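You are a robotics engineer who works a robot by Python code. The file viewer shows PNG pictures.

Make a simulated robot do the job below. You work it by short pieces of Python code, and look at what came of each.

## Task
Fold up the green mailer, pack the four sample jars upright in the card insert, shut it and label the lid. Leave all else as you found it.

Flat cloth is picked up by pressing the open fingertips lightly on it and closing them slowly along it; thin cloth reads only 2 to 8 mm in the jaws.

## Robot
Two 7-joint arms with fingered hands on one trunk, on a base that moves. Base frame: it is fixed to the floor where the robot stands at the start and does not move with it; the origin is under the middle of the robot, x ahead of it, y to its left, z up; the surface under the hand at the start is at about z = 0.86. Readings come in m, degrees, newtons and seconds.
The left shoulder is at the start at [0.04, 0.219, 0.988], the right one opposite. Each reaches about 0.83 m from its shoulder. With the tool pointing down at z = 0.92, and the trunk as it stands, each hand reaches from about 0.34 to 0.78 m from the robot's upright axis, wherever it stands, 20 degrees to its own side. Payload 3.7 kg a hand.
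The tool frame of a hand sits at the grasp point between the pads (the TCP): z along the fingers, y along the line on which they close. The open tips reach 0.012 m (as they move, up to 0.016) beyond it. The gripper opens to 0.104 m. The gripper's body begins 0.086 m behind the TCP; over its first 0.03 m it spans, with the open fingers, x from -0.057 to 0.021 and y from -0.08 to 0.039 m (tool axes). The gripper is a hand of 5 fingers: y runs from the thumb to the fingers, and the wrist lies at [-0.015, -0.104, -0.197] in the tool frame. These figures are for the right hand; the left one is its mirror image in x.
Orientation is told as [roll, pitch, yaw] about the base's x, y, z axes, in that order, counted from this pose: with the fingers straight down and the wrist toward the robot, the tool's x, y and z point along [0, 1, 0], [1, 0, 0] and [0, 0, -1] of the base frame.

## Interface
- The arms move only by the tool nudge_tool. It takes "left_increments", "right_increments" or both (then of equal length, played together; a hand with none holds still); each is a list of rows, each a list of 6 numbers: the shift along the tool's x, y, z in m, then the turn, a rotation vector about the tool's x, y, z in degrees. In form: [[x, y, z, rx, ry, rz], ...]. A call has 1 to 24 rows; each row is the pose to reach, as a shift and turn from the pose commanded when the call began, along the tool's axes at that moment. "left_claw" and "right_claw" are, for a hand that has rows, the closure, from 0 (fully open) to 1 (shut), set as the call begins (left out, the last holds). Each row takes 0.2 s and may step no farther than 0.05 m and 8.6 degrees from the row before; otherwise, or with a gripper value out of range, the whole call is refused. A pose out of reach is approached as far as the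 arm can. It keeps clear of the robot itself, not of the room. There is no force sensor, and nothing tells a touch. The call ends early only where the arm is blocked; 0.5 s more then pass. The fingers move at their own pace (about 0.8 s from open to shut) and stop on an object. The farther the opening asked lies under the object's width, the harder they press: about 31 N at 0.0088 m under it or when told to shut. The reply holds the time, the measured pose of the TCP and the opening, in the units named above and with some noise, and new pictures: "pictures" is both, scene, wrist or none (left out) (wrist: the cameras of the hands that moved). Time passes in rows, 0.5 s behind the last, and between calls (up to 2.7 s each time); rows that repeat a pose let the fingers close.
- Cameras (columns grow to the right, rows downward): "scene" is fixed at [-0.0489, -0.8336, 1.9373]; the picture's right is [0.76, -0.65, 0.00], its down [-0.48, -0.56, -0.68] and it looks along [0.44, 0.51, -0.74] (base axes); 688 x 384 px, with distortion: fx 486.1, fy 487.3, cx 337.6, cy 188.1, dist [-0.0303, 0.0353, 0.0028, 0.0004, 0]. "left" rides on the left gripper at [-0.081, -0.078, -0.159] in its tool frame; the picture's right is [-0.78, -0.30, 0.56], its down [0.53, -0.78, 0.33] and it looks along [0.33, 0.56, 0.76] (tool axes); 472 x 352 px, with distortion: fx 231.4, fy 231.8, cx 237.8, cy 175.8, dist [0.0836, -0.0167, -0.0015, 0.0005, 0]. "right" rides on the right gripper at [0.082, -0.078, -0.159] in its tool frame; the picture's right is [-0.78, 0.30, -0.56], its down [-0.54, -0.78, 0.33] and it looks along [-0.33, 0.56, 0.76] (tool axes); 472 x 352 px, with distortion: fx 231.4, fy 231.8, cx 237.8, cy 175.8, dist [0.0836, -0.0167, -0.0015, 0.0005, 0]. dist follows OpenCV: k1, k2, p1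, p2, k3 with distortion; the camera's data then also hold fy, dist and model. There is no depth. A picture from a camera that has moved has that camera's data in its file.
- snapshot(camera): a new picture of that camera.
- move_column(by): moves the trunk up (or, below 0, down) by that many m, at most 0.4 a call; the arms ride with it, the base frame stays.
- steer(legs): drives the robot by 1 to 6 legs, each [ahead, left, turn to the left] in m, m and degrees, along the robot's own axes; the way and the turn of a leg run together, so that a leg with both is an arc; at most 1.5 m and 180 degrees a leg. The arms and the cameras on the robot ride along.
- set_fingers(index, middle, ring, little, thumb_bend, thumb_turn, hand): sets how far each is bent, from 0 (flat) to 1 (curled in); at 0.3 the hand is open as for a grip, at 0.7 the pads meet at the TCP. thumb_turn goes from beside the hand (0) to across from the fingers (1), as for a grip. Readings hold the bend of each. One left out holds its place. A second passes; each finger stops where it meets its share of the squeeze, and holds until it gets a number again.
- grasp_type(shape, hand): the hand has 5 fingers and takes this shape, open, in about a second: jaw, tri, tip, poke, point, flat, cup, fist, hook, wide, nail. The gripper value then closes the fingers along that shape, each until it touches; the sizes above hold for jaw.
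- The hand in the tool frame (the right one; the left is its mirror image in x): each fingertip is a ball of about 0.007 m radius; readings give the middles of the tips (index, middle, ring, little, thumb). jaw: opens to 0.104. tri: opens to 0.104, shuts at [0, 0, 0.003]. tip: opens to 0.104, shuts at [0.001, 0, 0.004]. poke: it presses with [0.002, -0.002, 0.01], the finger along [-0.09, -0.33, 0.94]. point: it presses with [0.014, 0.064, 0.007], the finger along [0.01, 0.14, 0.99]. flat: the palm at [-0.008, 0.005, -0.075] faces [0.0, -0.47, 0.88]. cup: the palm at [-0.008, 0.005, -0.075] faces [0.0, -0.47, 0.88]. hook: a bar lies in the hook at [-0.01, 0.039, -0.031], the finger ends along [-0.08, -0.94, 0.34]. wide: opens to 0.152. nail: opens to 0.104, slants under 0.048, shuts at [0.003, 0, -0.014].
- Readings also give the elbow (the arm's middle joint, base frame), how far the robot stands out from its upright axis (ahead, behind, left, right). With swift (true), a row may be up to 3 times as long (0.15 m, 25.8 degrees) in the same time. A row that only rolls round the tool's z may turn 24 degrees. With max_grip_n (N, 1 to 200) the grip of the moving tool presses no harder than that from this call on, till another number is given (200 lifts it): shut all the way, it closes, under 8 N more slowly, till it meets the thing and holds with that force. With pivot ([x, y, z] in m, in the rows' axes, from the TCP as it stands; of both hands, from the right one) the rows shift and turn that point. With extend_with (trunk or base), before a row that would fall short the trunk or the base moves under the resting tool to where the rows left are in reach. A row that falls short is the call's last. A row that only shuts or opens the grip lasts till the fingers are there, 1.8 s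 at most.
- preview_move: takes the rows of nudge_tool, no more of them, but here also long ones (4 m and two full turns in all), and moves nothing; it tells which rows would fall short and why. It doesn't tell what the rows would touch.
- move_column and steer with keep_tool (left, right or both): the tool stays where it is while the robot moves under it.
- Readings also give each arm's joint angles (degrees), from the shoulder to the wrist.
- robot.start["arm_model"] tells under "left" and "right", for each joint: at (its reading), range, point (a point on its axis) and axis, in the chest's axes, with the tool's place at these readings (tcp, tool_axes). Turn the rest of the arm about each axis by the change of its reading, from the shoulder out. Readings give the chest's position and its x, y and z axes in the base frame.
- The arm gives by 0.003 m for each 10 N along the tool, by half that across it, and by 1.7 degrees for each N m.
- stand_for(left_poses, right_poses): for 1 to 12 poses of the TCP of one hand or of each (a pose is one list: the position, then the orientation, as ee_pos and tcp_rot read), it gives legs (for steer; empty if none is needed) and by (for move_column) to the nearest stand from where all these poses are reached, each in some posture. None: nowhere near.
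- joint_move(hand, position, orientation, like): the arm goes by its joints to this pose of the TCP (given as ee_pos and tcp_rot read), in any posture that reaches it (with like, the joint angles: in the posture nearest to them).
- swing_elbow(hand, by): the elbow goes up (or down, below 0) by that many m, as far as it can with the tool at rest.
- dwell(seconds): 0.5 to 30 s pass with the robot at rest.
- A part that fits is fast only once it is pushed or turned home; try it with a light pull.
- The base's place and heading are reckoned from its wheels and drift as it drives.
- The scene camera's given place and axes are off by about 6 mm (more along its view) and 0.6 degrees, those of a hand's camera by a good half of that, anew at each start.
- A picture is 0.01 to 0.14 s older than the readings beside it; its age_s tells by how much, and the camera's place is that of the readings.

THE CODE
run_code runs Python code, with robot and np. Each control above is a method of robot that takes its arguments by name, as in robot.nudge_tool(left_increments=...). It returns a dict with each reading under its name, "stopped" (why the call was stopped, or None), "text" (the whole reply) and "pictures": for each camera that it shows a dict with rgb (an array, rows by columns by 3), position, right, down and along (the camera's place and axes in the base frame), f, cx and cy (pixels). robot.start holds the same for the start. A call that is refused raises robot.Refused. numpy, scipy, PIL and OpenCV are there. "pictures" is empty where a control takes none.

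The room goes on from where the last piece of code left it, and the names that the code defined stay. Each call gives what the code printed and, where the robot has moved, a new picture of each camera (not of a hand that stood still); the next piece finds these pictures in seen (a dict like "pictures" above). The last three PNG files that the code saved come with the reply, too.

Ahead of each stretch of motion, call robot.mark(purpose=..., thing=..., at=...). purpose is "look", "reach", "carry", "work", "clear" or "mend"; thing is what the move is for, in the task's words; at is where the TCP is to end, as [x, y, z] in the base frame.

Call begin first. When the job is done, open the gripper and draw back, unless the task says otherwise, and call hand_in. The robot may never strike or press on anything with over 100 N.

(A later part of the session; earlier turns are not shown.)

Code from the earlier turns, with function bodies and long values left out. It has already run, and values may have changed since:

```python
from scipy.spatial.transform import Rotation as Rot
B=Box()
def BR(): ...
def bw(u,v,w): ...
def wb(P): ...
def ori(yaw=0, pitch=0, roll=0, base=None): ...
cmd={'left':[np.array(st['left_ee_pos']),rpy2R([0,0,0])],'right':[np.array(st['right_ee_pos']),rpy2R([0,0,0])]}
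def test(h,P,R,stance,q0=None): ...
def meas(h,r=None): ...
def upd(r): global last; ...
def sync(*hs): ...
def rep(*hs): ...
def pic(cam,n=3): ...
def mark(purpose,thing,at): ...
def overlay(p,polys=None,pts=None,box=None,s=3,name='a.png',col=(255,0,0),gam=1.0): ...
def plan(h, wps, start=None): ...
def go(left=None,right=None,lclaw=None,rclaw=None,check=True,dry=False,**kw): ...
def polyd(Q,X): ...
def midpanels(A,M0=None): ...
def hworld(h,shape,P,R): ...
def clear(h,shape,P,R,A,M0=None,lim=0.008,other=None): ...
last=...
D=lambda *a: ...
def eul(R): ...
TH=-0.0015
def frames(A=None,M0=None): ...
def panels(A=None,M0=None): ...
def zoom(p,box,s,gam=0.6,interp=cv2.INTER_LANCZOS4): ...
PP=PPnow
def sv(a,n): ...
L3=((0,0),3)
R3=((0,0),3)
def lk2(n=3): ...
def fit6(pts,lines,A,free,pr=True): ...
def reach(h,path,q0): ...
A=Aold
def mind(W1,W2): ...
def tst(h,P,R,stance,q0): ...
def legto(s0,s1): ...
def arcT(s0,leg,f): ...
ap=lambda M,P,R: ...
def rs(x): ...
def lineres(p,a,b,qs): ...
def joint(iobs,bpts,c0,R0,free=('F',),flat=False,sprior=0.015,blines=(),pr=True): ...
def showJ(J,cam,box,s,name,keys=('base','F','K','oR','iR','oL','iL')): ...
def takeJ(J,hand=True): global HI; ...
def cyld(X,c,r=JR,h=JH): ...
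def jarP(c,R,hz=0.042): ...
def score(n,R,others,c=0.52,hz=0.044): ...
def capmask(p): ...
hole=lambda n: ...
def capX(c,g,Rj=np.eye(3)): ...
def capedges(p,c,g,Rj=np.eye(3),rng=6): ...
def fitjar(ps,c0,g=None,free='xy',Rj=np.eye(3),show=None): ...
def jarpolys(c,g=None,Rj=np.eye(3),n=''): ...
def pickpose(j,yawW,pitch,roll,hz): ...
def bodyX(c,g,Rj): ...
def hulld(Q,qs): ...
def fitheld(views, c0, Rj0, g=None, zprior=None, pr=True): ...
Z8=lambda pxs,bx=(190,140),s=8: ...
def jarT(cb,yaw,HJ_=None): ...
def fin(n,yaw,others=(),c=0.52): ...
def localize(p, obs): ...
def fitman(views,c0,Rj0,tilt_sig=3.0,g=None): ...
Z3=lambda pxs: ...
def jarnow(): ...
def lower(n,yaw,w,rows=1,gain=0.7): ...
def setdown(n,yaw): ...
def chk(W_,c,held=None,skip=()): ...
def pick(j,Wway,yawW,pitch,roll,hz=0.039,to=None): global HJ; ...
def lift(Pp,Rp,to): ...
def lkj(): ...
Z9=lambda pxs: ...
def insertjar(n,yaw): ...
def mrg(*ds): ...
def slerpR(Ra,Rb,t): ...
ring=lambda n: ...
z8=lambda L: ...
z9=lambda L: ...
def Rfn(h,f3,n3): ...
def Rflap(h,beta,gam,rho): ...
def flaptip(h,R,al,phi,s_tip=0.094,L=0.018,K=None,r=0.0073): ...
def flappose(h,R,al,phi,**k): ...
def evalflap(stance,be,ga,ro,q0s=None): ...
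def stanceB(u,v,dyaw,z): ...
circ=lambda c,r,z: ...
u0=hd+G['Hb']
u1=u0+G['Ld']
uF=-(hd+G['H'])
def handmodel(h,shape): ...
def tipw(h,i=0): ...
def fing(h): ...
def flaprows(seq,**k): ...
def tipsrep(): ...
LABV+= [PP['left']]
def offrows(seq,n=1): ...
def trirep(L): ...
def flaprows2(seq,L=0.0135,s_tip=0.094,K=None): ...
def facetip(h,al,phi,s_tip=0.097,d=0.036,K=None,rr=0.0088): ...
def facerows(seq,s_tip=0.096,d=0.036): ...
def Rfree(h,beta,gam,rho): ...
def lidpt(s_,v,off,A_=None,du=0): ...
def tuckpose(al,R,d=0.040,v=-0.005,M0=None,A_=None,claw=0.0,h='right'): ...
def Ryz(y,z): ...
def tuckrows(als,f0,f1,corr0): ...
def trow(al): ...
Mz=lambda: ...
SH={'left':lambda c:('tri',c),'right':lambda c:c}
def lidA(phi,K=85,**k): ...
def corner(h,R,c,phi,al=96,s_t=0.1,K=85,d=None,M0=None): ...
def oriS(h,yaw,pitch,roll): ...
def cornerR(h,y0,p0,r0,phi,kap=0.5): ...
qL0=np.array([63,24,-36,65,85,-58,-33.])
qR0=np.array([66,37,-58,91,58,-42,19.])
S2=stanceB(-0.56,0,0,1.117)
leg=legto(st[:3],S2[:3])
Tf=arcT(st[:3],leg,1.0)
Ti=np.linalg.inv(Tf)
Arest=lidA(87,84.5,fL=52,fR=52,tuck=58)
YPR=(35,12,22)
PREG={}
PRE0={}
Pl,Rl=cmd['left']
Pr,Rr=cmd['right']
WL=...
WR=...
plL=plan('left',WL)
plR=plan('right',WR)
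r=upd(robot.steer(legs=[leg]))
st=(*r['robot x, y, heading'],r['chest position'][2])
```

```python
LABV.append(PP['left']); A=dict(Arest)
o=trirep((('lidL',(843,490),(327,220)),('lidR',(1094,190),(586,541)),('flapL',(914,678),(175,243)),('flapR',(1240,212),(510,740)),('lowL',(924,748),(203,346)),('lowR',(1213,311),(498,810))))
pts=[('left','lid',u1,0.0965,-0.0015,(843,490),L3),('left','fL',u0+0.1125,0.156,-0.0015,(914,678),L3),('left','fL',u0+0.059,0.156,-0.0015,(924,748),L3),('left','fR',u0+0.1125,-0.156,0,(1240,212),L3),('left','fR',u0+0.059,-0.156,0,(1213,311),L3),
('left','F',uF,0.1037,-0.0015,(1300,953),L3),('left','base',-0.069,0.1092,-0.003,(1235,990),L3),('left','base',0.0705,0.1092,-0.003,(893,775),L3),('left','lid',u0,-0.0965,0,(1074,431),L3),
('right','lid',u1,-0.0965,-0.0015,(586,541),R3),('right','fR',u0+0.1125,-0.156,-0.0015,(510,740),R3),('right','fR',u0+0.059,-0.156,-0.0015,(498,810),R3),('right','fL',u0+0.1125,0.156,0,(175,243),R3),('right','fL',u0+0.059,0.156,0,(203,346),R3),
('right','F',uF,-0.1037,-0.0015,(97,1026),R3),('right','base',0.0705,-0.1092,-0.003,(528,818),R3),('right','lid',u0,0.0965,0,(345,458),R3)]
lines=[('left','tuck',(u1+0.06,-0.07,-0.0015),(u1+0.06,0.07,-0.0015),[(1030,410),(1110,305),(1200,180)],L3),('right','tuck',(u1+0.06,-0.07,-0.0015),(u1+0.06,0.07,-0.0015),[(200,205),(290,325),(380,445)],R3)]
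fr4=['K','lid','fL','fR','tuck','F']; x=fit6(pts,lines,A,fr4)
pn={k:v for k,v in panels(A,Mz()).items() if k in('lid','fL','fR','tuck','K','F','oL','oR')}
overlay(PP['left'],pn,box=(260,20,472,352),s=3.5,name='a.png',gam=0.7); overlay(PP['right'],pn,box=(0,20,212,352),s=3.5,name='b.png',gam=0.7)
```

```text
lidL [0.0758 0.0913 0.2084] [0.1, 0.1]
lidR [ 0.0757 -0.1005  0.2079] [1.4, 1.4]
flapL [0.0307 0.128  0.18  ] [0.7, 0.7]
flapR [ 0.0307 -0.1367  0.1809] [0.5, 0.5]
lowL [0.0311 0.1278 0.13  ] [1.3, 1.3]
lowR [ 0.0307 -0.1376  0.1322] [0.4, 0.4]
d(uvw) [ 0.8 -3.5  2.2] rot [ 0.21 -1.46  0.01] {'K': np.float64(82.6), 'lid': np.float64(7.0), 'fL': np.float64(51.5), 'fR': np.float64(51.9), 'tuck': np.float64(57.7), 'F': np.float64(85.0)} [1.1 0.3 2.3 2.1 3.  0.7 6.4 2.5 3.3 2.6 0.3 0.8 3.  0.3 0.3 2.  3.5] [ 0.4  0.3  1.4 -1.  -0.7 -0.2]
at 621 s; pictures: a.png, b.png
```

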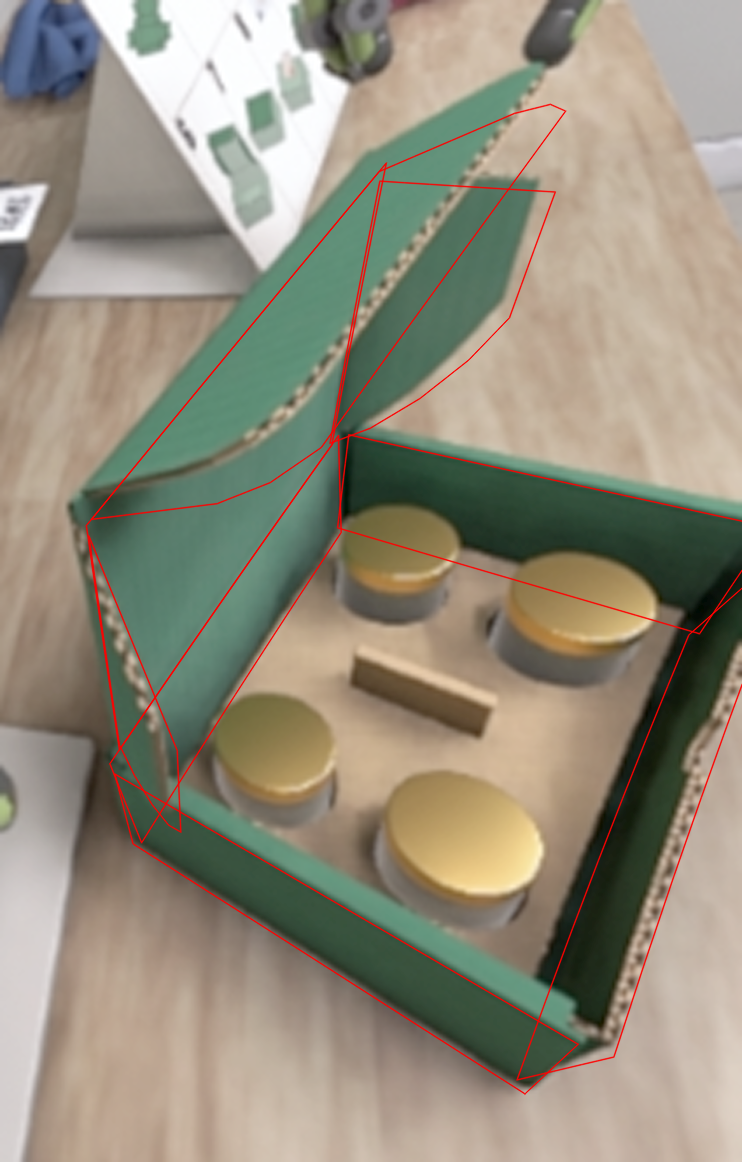

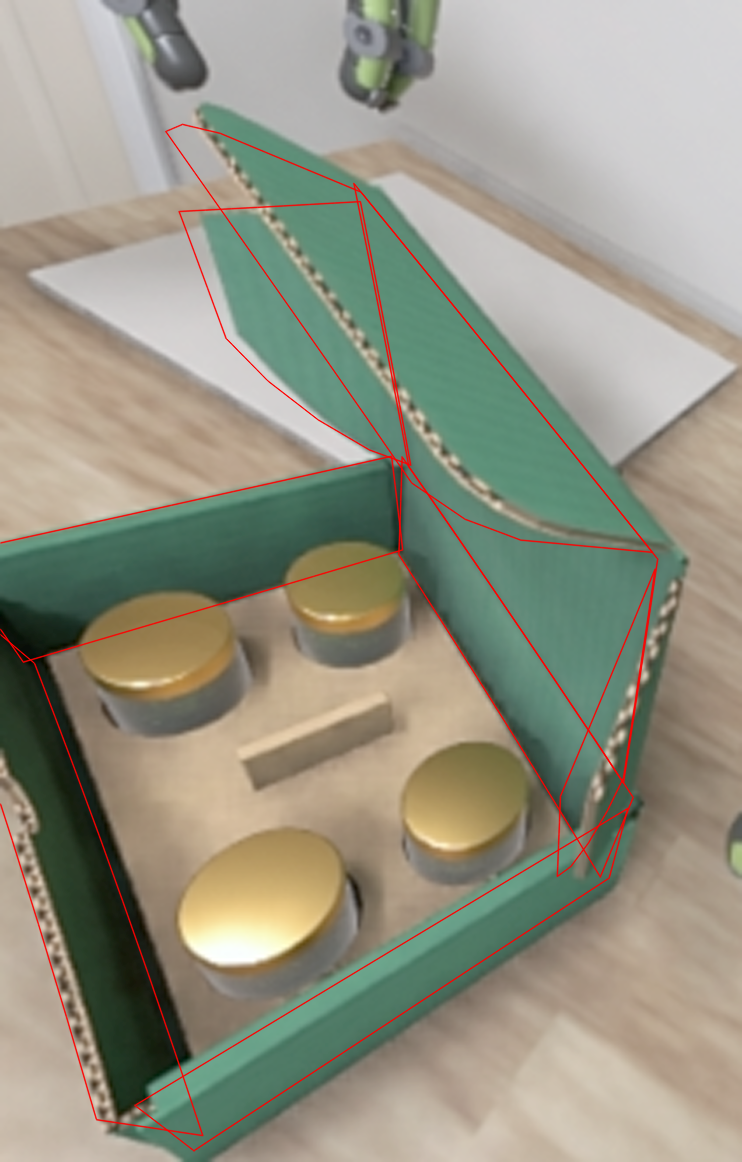

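```python
B.c=B.c+D(0.001,-0.0042,0); A=lidA(89,84.5,fL=51.5,fR=51.5,tuck=56)
def cornerR(h,y0,p0,r0,phi,kap=0.5): return Rot.from_rotvec(-BR()[:,1]*np.radians(kap*(89-phi))).as_matrix()@oriS(h,y0,p0,r0)
Kof=lambda phi:84.5+3.5*np.clip((89-phi)/20,0,1)
sof=lambda phi:0.104-0.012*np.clip((89-phi)/55,0,1)
def crow(h,phi,al=96,d=None,o=0.002):
    s=1 if h=='left' else -1; P,R,d_,A2=corner(h,cornerR(h,*YPR,phi),0.55,phi,al=al,s_t=sof(phi),K=Kof(phi),d=d); return (P+D(0,-s*o,0),R,1),d_,A2
W={}
for h,s in (('left',1),('right',-1)):
    d96=crow(h,89)[1]; r0=crow(h,89,52,0.040,0)[0]; W[h]=[(r0[0]+D(0.004,s*0.022,0.008),r0[1],2),(r0[0]+D(0.003,s*0.004,0),r0[1],1)]
    for al in (54,61,68,75,82,89,96): W[h].append(crow(h,89,al,0.040+(d96-0.040)*(al-52)/44,0.002)[0])
    for phi in (85,80.5,76,71): W[h].append(crow(h,phi)[0])
    print(h,d96,[clear(h,SH[h](0.55),w[0],w[1],A,M0=Mz(),lim=0.012)[:2] for w in W[h][:2]])
mark('work','lid of the green mailer',crow('left',34)[0][0])
go(left=W['left'],right=W['right'])
print(last['left_fingertips'],last['right_fingertips'])
lk2(1); PP['scene']=pic('scene',1); sv(zoom(PP['scene'],(240,45,370,200),8,0.6),'c.png')
```

```text
left 0.036000000000000004 [[], [(4, 'thumb15', 'fL')]]
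right 0.036000000000000004 [[], [(4, 'thumb15', 'fR')]]
left tcp [0.6531 0.1292 1.0273] box [0.0271 0.0845 0.1662] err mm [-0.8  0.7  0.1] deg [-0.1 -0.   0. ] gap 0.0466 bend [0.52, 0.52, 0.95, 0.96, 0.52, 1.0] q [ 68  36 -47  90  80 -60   9]
right tcp [ 0.5615 -0.0143  1.0272] box [ 0.0277 -0.0857  0.1661] err mm [-0.2 -1.9 -0. ] deg [-0.   0.3  0. ] gap 0.047 bend [0.52, 0.52, 0.52, 0.52, 0.52, 1.0] q [ 77  42 -61  89  89 -52   8]
[[-0.009, 0.0313, 0.0046], [0.009, 0.0298, 0.0038], [0.0254, -0.0068, -0.0553], [0.0366, -0.0085, -0.0626], [-0.0005, -0.0308, 0.0032]] [[0.006, 0.0305, 0.0047], [-0.0111, 0.0299, 0.0044], [-0.0287, 0.031, -0.0005], [-0.0431, 0.0326, -0.0113], [0.0, -0.0308, 0.0031]]
at 624 s; pictures: scene, right, left, a.png, b.png, c.png
```

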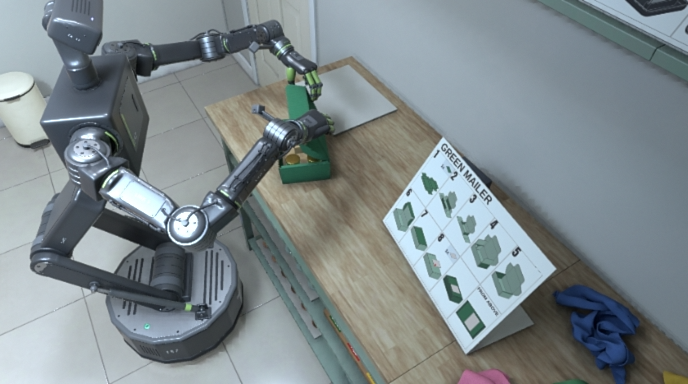

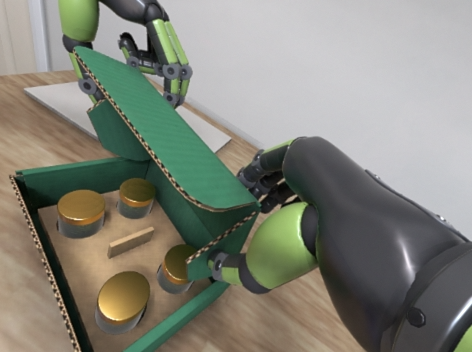

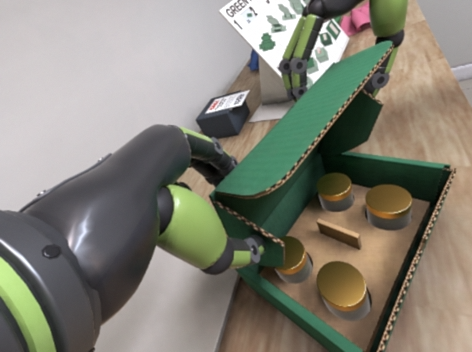

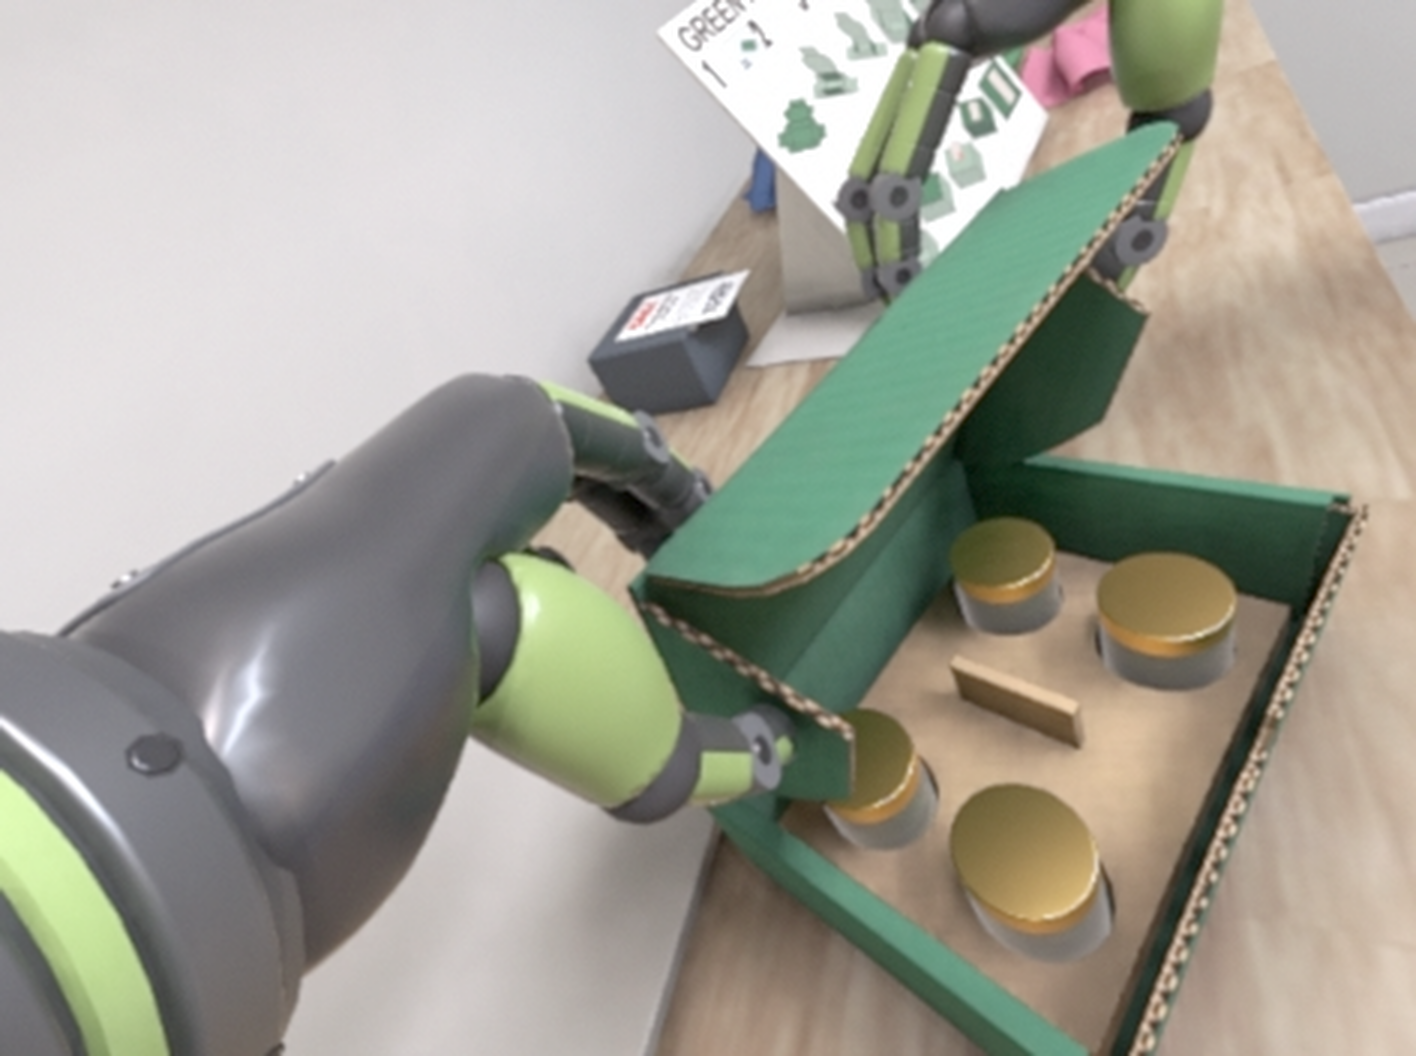

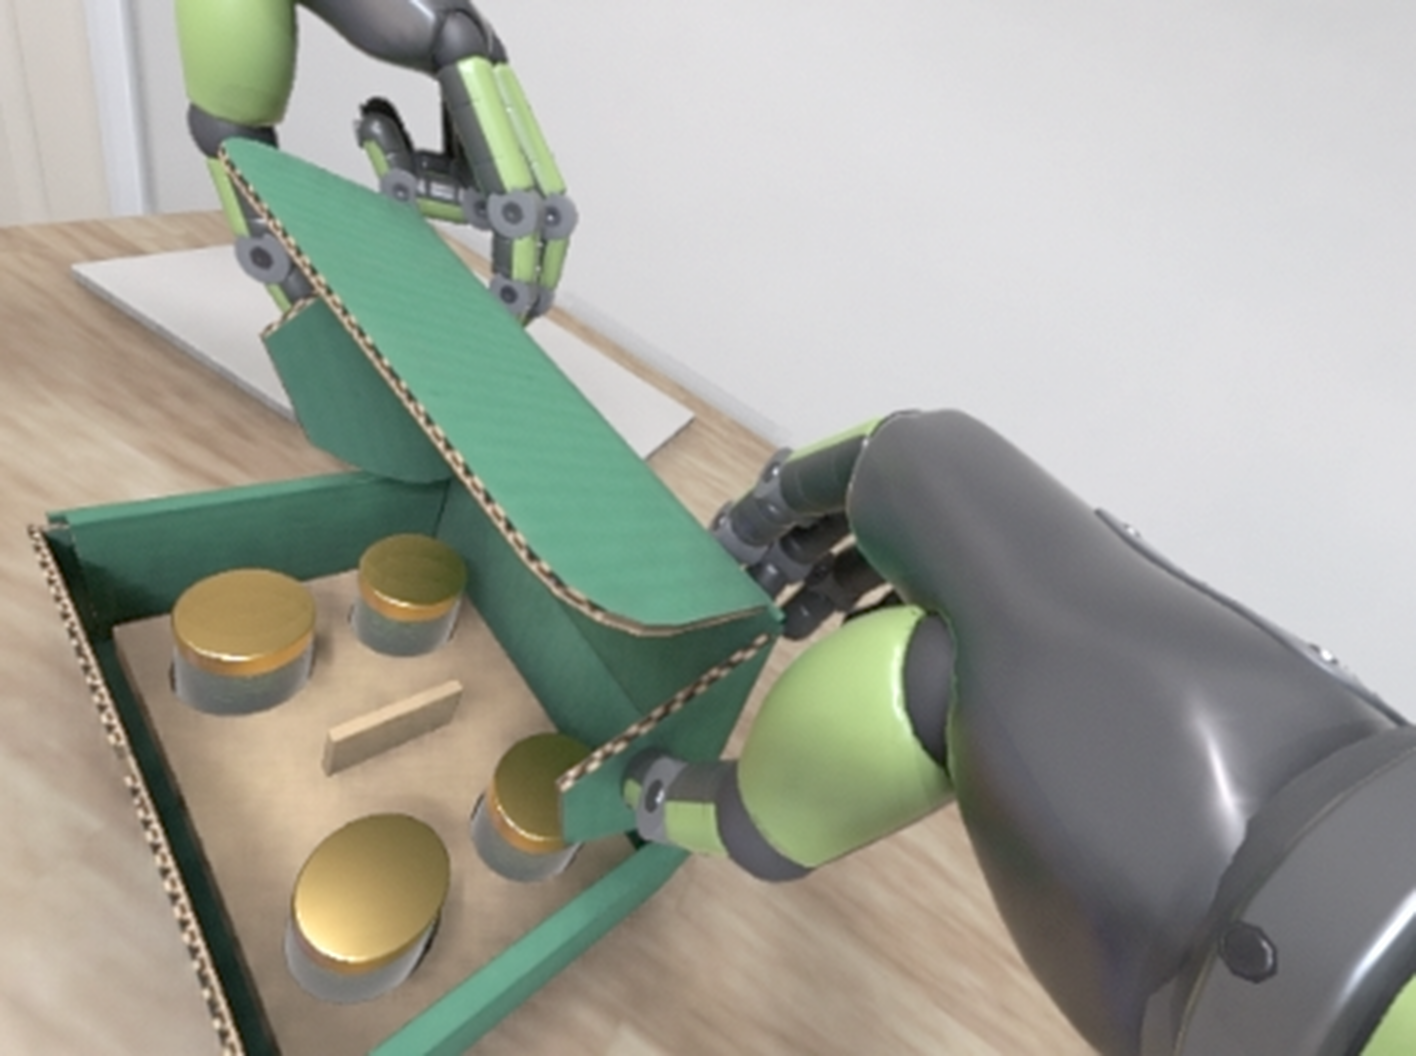

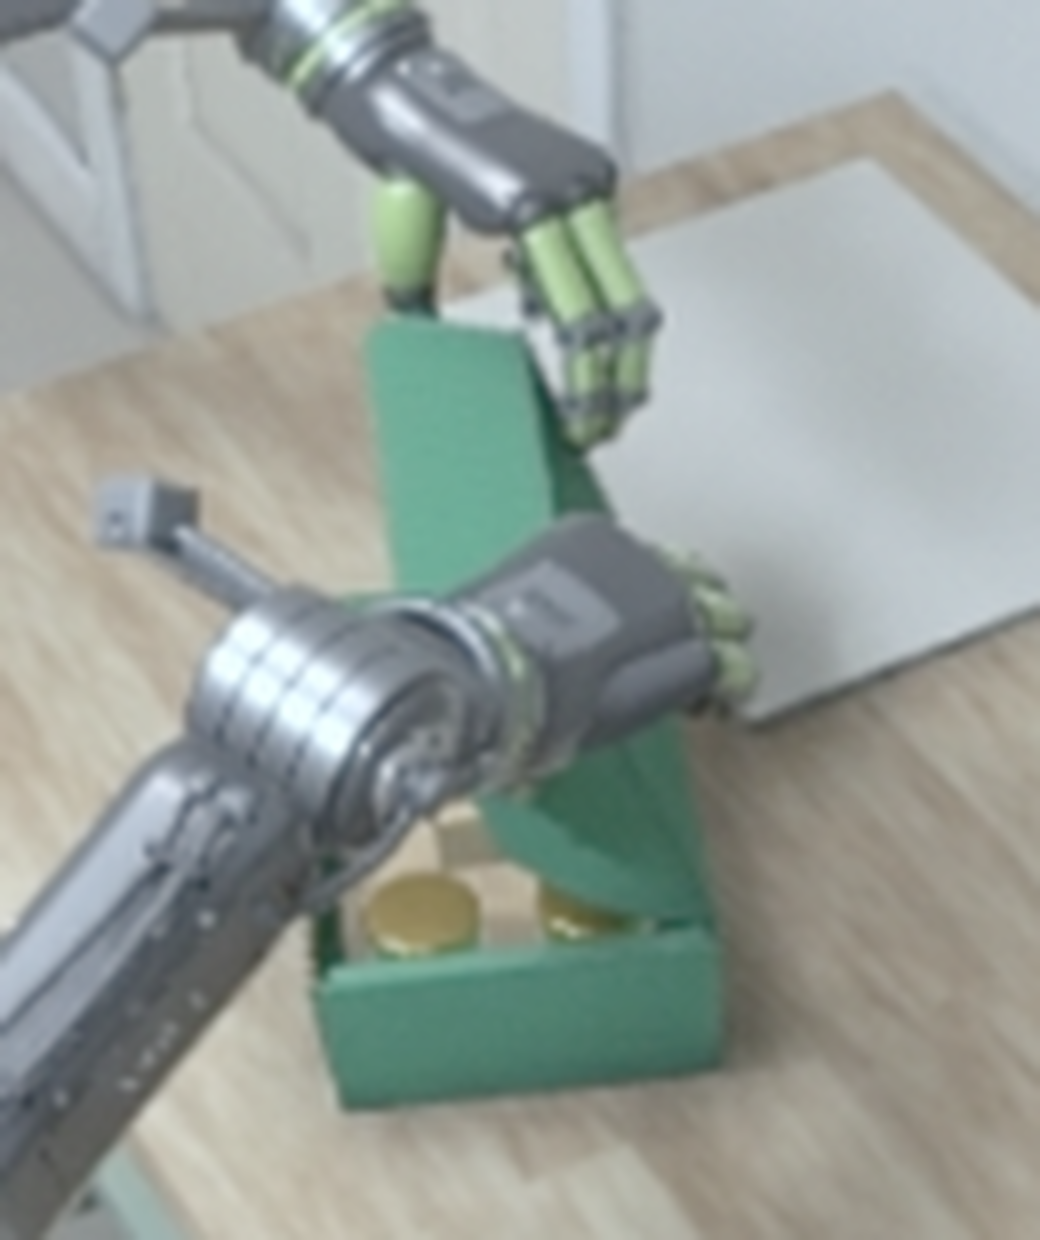

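```python
LABV.append(PP['left'])
o=trirep((('lidL',(629,587),(413,204)),('lidR',(1003,189),(783,620)),('flapL',(851,733),(264,337)),('flapR',(1146,312),(559,785)),('lowL',(853,795),(311,440)),('lowR',(1104,420),(563,843))))
A2=lidA(71,88,fL=96,fR=96); pn=panels(A2,Mz()); print(np.round(wb(pn['fL'][5]),4),np.round(wb(pn['fL'][4]),4),np.round([wb(p) for p in pn['lid']],4))
LABV[-1]=pic('left',5)
sv(zoom(pic('left',3),(190,180,320,300),8,0.6),'a.png'); sv(zoom(pic('right',3),(160,190,290,310),8,0.6),'b.png')
```

```text
Traceback (most recent call last):
  File "code465", line 7, in triLR
    def triLR(l,r,zl=L3,zr=R3): return tri([(PP['left'],unz(*l,'left',*zl)),(PP['right'],unz(*r,'right',*zr))])
                                       ~~~^^^^^^^^^^^^^^^^^^^^^^^^^^^^^^^^^^^^^^^^^^^^^^^^^^^^^^^^^^^^^^^^^^^^^
  File "code465", line 5, in tri
    r_=ray(p,px); r_=r_[1] if isinstance(r_,tuple) else r_; r_=np.ravel(r_)/np.linalg.norm(r_); c=np.array(p['position']); M=np.eye(3)-np.outer(r_,r_); Aa+=M;b+=M@c;rs.append((M,c))
  File "code2", line 21, in ray
    n=cv2.undistortPointsIter(np.array([[uv]],float),Kof(p),np.array(p['dist'],float),None,None,(3,50,1e-9))[0,0]
                                                     ~~~^^^
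  File "code569", line 3, in <lambda>
    Kof=lambda phi:84.5+3.5*np.clip((89-phi)/20,0,1)
                                     ~~^~~~
TypeError: unsupported operand type(s) for -: 'int' and 'dict'
at 624 s; pictures: none, as the robot has not moved
```

```python
Kwall=Kof
def Kof(p): return np.array([[p['f'],0,p['cx']],[0,p.get('fy',p['f']),p['cy']],[0,0,1.]])
def crow(h,phi,al=96,d=None,o=0.002):
    s=1 if h=='left' else -1; P,R,d_,A2=corner(h,cornerR(h,*YPR,phi),0.55,phi,al=al,s_t=sof(phi),K=Kwall(phi),d=d); return (P+D(0,-s*o,0),R,1),d_,A2
print([k for k in PP['left'] if k!='rgb'])
o=trirep((('lidL',(629,587),(413,204)),('lidR',(1003,189),(783,620)),('flapL',(851,733),(264,337)),('flapR',(1146,312),(559,785)),('lowL',(853,795),(311,440)),('lowR',(1104,420),(563,843))))
A2=lidA(71,88,fL=96,fR=96); pn=panels(A2,Mz()); print(np.round(wb(pn['fL'][5]),4),np.round(wb(pn['fL'][4]),4),np.round([wb(p) for p in pn['lid']],4))
LABV[-1]=pic('left',5)
sv(zoom(pic('left',3),(190,180,320,300),8,0.6),'a.png'); sv(zoom(pic('right',3),(160,190,290,310),8,0.6),'b.png')
```

```text
['position', 'right', 'down', 'along', 'f', 'cx', 'cy', 'fy', 'dist', 'model', 'age_s', 'cam', 'clock', 'base']
lidL [0.0293 0.0966 0.1978] [0.2, 0.2]
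lidR [ 0.027  -0.0962  0.1989] [0.5, 0.5]
flapL [-0.0173  0.0873  0.1525] [0.0, 0.0]
flapR [-0.0184 -0.0907  0.1545] [0.7, 0.7]
lowL [-0.0019  0.0877  0.1066] [0.7, 0.7]
lowR [-0.0026 -0.0917  0.1066] [0.1, 0.1]
[-0.0192  0.0888  0.1563] [-0.0018  0.0888  0.1057] [[ 0.0718 -0.0965  0.0687]
 [ 0.0718  0.0965  0.0687]
 [ 0.0267  0.0965  0.1996]
 [ 0.0267 -0.0965  0.1996]]
at 624 s; pictures: a.png, b.png
```

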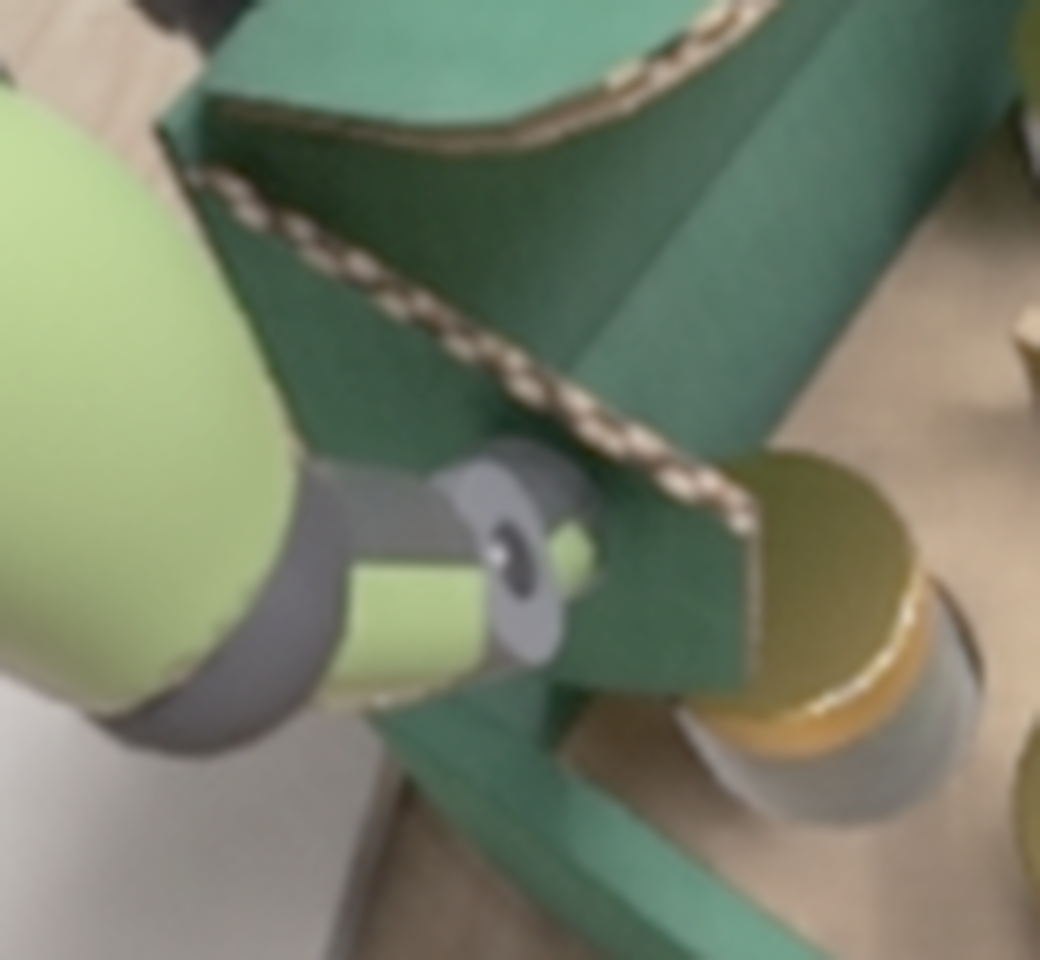

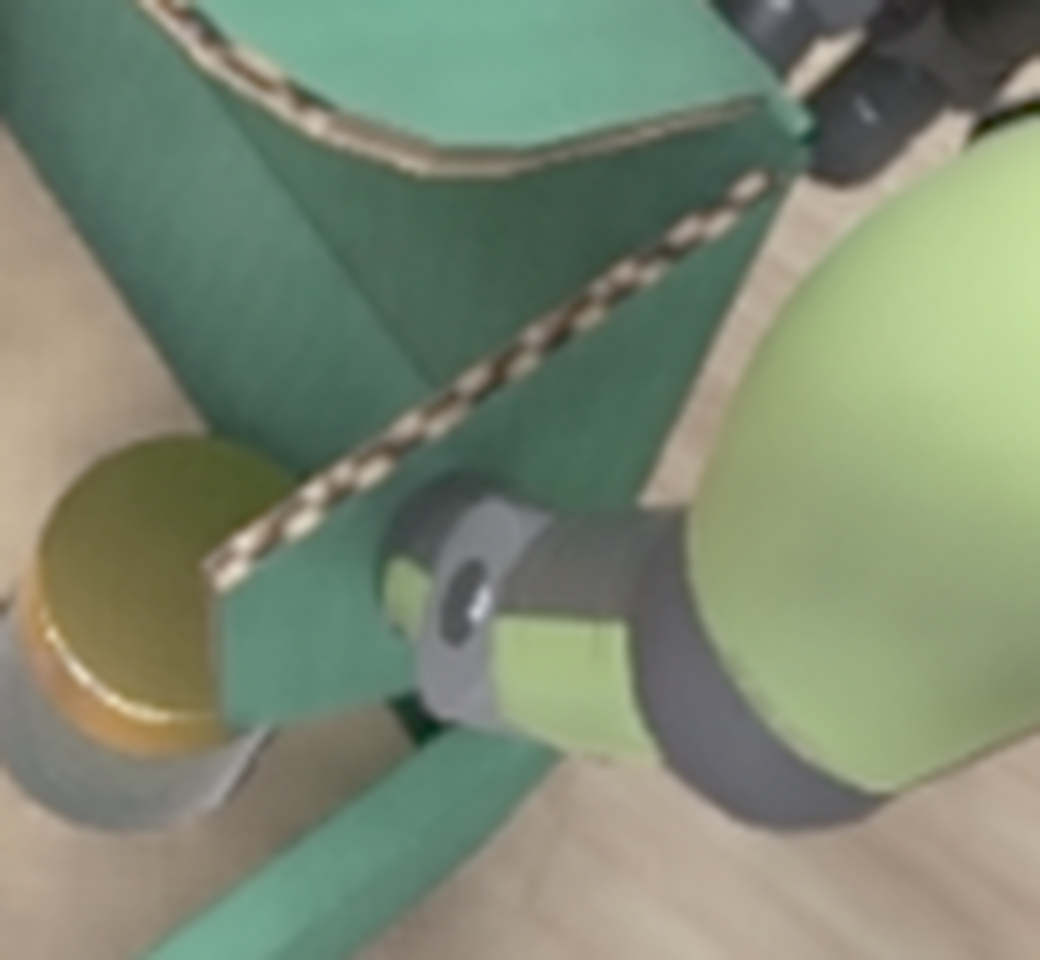

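```python
W={h:[crow(h,phi,o=0.0005 if h=='left' else 0.002)[0] for phi in (66,61,56,51,46,41,37,33)] for h in ('left','right')}
print([clear(h,SH[h](0.55),*W[h][-1][:2],lidA(33,88,fL=96,fR=96),M0=Mz(),lim=0.02) for h in W])
go(left=W['left'],right=W['right'])
lk2(1); PP['scene']=pic('scene',1); sv(zoom(PP['scene'],(240,45,370,200),8,0.6),'c.png')
```

```text
[[(-1, 'thumb15', 'fL'), (0, 'index11', 'lid'), (5, 'middle11', 'lid'), (10, 'thumb15', 'iL'), (10, 'thumb15', 'sL'), (12, 'thumb15', 'oL'), (13, 'thumb15', 'eFL'), (13, 'thumb5', 'lid'), (16, 'thumb5', 'tuck'), (18, 'middle11', 'fL'), (18, 'ring6', 'fL'), (18, 'ring6', 'lid')], [(-2, 'thumb15', 'fR'), (0, 'index11', 'lid'), (5, 'middle11', 'lid'), (10, 'thumb15', 'iR'), (10, 'thumb15', 'sR'), (12, 'thumb15', 'oR'), (12, 'thumb5', 'lid'), (13, 'ring11', 'lid'), (14, 'thumb15', 'eFR'), (15, 'ring11', 'fR'), (15, 'thumb5', 'tuck'), (19, 'middle11', 'fR')]]
left tcp [0.6226 0.1484 0.9713] box [-0.009   0.0842  0.1102] err mm [-1.4 -1.2  1.1] deg [-0.3 -0.2 -0.4] gap 0.0471 bend [0.52, 0.52, 0.95, 0.96, 0.52, 1.0] q [ 52  46 -48 110  61 -38  10]
right tcp [0.5331 0.0069 0.9709] box [-0.0076 -0.0833  0.1098] err mm [-0.1  0.6  0.7] deg [-0.   0.3  0.2] gap 0.0475 bend [0.52, 0.52, 0.52, 0.52, 0.52, 1.0] q [ 62  52 -62 109  63 -30  15]
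at 626 s; pictures: scene, right, left, a.png, b.png, c.png
```

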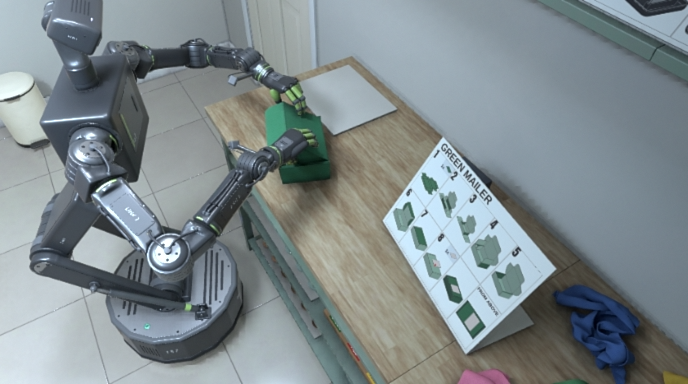

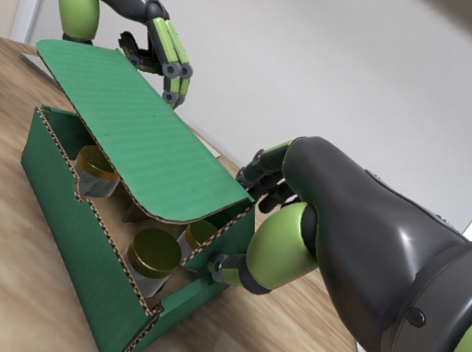

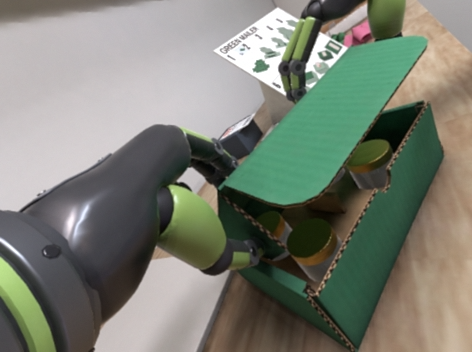

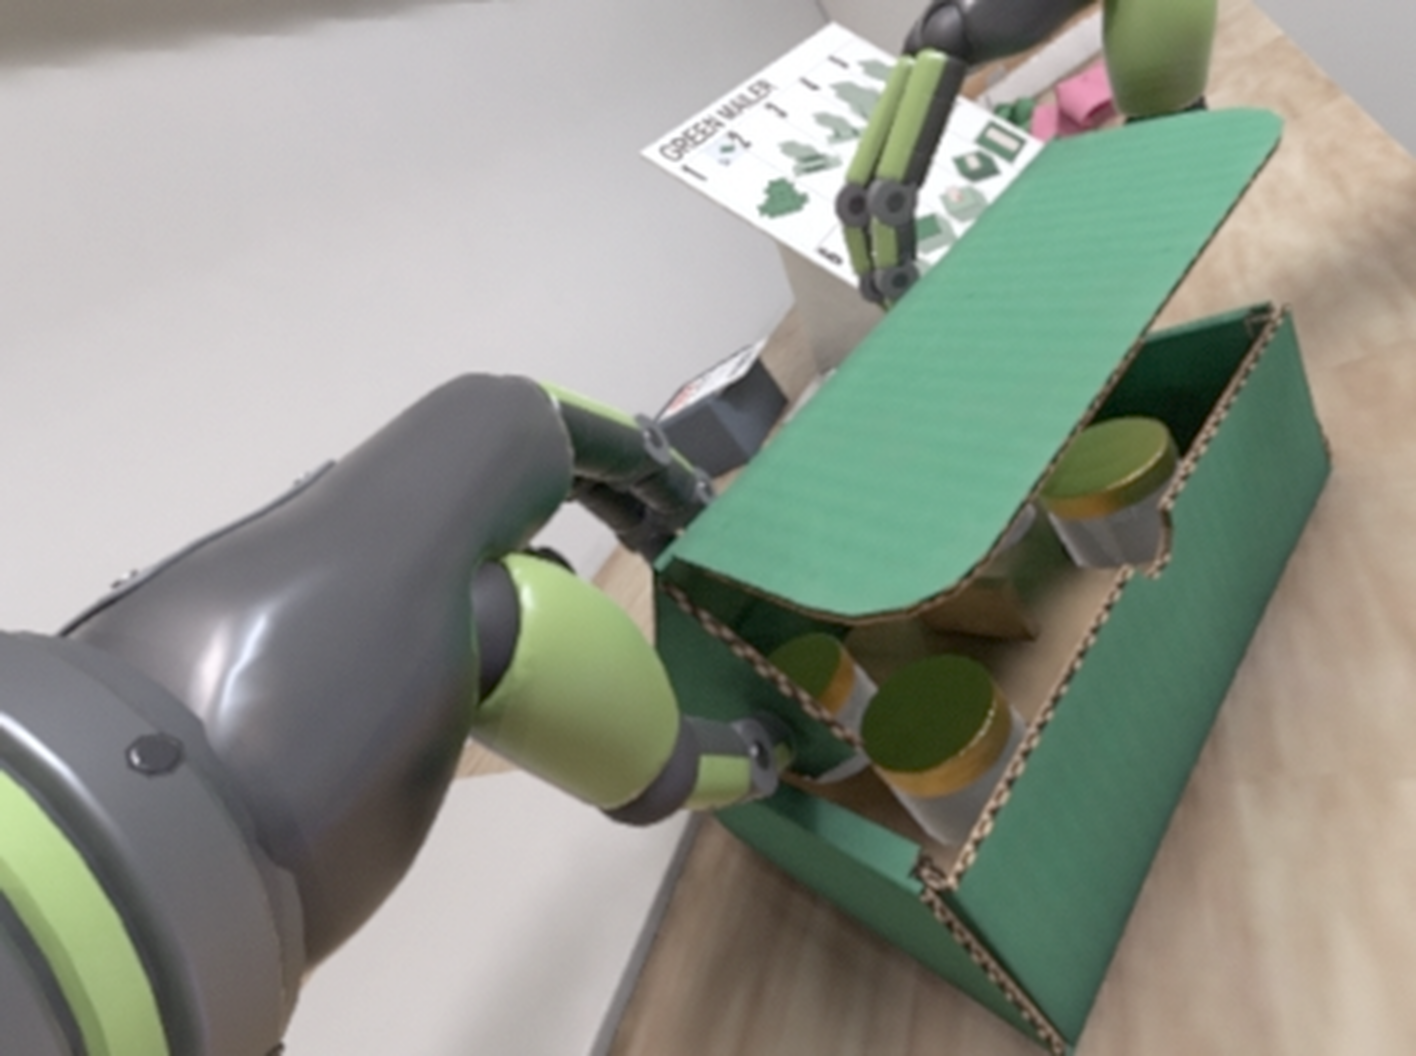

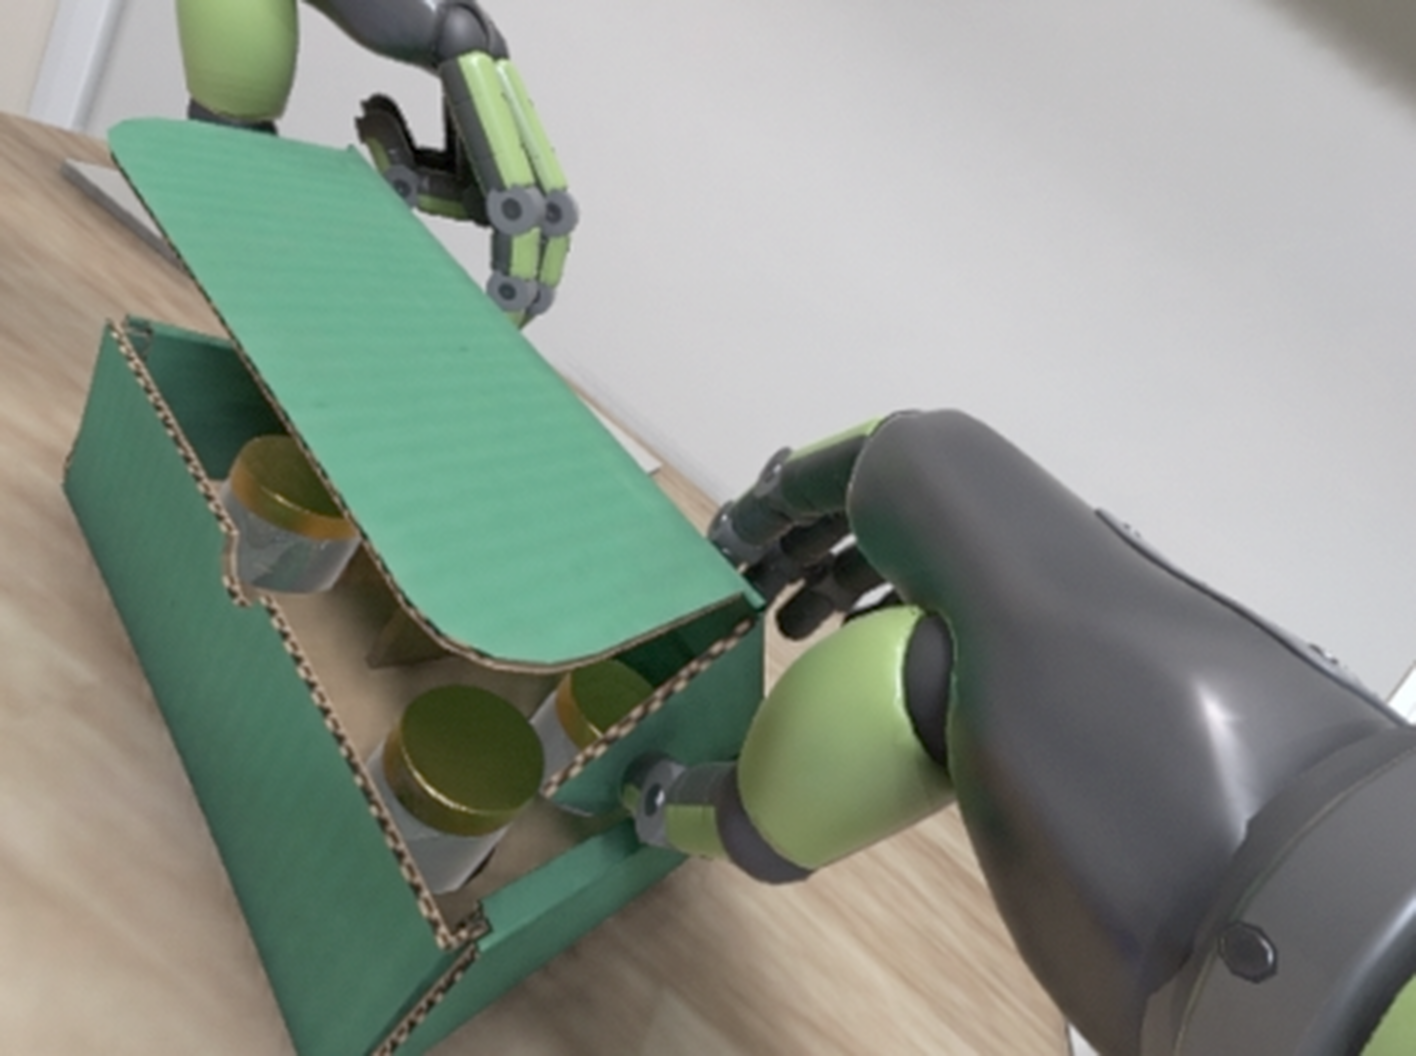

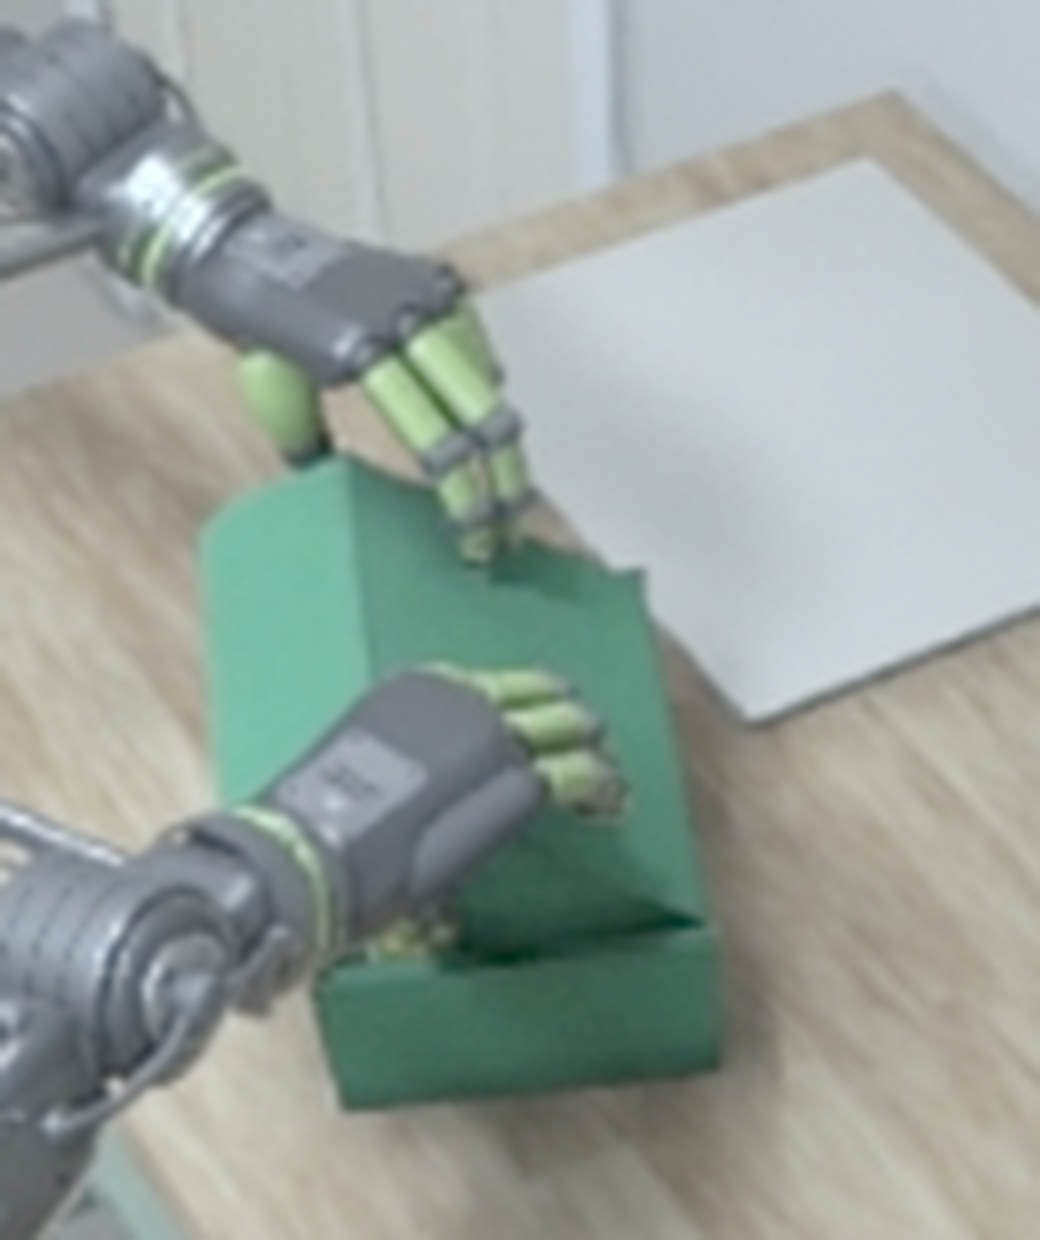

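```python
lk2(4); A=lidA(33,88,fL=96,fR=96,tuck=56)
o=trirep((('lidL',(657,568),(352,147)),('lidR',(1057,139),(765,603)),('FL',(948,885),(110,322)),('FR',(1287,306),(447,945))))
pts=[('left','lid',u1,0.0965,-0.0015,(657,568),L3),('left','lid',u1,-0.0965,-0.003,(1057,139),L3),('left','F',uF,0.1037,-0.0015,(948,885),L3),('left','F',uF,-0.1037,-0.0015,(1287,306),L3),('left','base',-0.0715,-0.1065,-0.003,(1332,465),L3),('left','fL',u0+0.1125,0.156,-0.0015,(858,741),L3),
('right','lid',u1,-0.0965,-0.0015,(765,603),R3),('right','lid',u1,0.0965,-0.003,(352,147),R3),('right','F',uF,-0.1037,-0.0015,(447,945),R3),('right','F',uF,0.1037,-0.0015,(110,322),R3),('right','base',-0.0715,0.1065,-0.003,(65,487),R3),('right','fR',u0+0.1125,-0.156,-0.0015,(545,793),R3)]
lines=[('left','tuck',(u1+0.06,-0.07,-0.0015),(u1+0.06,0.07,-0.0015),[(1270,158),(1150,325),(1030,500)],L3),('right','tuck',(u1+0.06,-0.07,-0.0015),(u1+0.06,0.07,-0.0015),[(125,175),(240,350),(370,545)],R3)]
x=fit6(pts,lines,A,fr4)
def tg(R,c,phi,al,K=88,d=0.037,v=-0.008,by='thumb',M0=None,h='right'):
    A2=lidA(phi,K,tuck=al,fL=88,fR=88); M=frames(A2,Mz() if M0 is None else M0)['tuck']; t=handmodel(h,c)['thumb'][-1,:3]
    return (M@np.array([u1+d,v,TH-0.0085,1]))[:3]-R@t,R,A2
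def fgap(P,R,c,A2):
    Q=midpanels(A2,Mz())['lid']; X=np.vstack([v for k,v in hworld('right',c,P,R).items() if k in('index','middle','ring','little')]); return float((polyd(Q,X[:,:3])-X[:,3]-0.0015).min())
def tgrip(phi,al,c=0.5,yaw=18,roll=8,gap=0.0,**k):
    lo,hi=-25,60
    for it in range(16):
        p=(lo+hi)/2; P,R,A2=tg(ori(yaw,p,roll),c,phi,al,**k)
        ft=np.linalg.inv(frames(A2,Mz())['lid'])@np.c_[[np.r_[w[-1,:3],1] for kk,w in hworld('right',c,P,R).items() if kk in('index','middle','ring')]].T
        g=(TH-0.0085-ft[2]).min()
        if g>gap: hi=p
        else: lo=p
    return P,R,A2,p,ft[0,0]-u0
WLh=hworld('left',('tri',0.55),*meas('left')); q=np.array(last['right_joint angles'],float)
for phi,al in ((33,56),(33,70),(33,85),(32,102),(26,102),(20,100),(17,97)):
    P,R,A2,p,sf=tgrip(phi,al); q,e,mg,el=test('right',P,R,st,q)
    print(phi,al,'pitch',round(p,1),'s',round(sf,3),int(mg),np.round(wb(midpanels(A2,Mz())['tuck'][4]),3),clear('right',0.5,P,R,A2,M0=Mz(),lim=0.008)[:6],round(float(mind(hworld('right',0.5,P,R),WLh)),3))
```

```text
lidL [-0.0416  0.0973  0.1479] [0.6, 0.6]
lidR [-0.0421 -0.0962  0.1483] [1.3, 1.3]
FL [-0.076   0.1058  0.0658] [0.3, 0.3]
FR [-0.0767 -0.1039  0.0665] [0.9, 0.9]
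d(uvw) [ 0.8 -0.   3.2] rot [-0.27 -1.24 -0.26] {'K': np.float64(87.0), 'lid': np.float64(58.5), 'fL': np.float64(96.0), 'fR': np.float64(95.0), 'tuck': np.float64(57.4), 'F': np.float64(85.4)} [0.3 2.8 2.8 1.2 0.7 0.3 2.4 0.8 2.3 0.2 1.1 0.2] [-0.6 -0.6 -1.4  0.9  0.8  1.7]
33 56 pitch 1.4 s 0.116 38 [-0.098  0.074  0.121] [(0, 'index11', 'lid'), (0, 'middle11', 'lid'), (0, 'thumb15', 'tuck'), (4, 'ring11', 'lid')] 0.036
33 70 pitch 7.9 s 0.113 36 [-0.091  0.074  0.108] [(0, 'index11', 'lid'), (0, 'middle11', 'lid'), (0, 'thumb15', 'tuck'), (4, 'ring11', 'lid')] 0.036
33 85 pitch 13.0 s 0.108 32 [-0.08   0.074  0.097] [(0, 'index11', 'lid'), (0, 'thumb15', 'tuck'), (1, 'middle11', 'lid'), (4, 'ring11', 'lid')] 0.034
32 102 pitch 16.2 s 0.099 31 [-0.065  0.074  0.086] [(0, 'index11', 'lid'), (0, 'thumb15', 'tuck'), (1, 'middle11', 'lid'), (4, 'ring11', 'lid')] 0.031
26 102 pitch 21.6 s 0.099 27 [-0.066  0.074  0.072] [(0, 'index11', 'lid'), (0, 'middle11', 'lid'), (0, 'thumb15', 'tuck'), (3, 'ring11', 'lid')] 0.033
20 100 pitch 27.1 s 0.1 23 [-0.067  0.074  0.057] [(0, 'index11', 'lid'), (0, 'middle11', 'lid'), (0, 'thumb15', 'tuck'), (2, 'ring11', 'lid')] 0.038
17 97 pitch 29.9 s 0.102 22 [-0.07   0.074  0.051] [(0, 'index11', 'lid'), (0, 'middle11', 'lid'), (0, 'thumb15', 'tuck'), (2, 'ring11', 'lid'), (2, 'thumb15', 'F')] 0.041
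at 626 s; pictures: a.png, b.png, c.png
```

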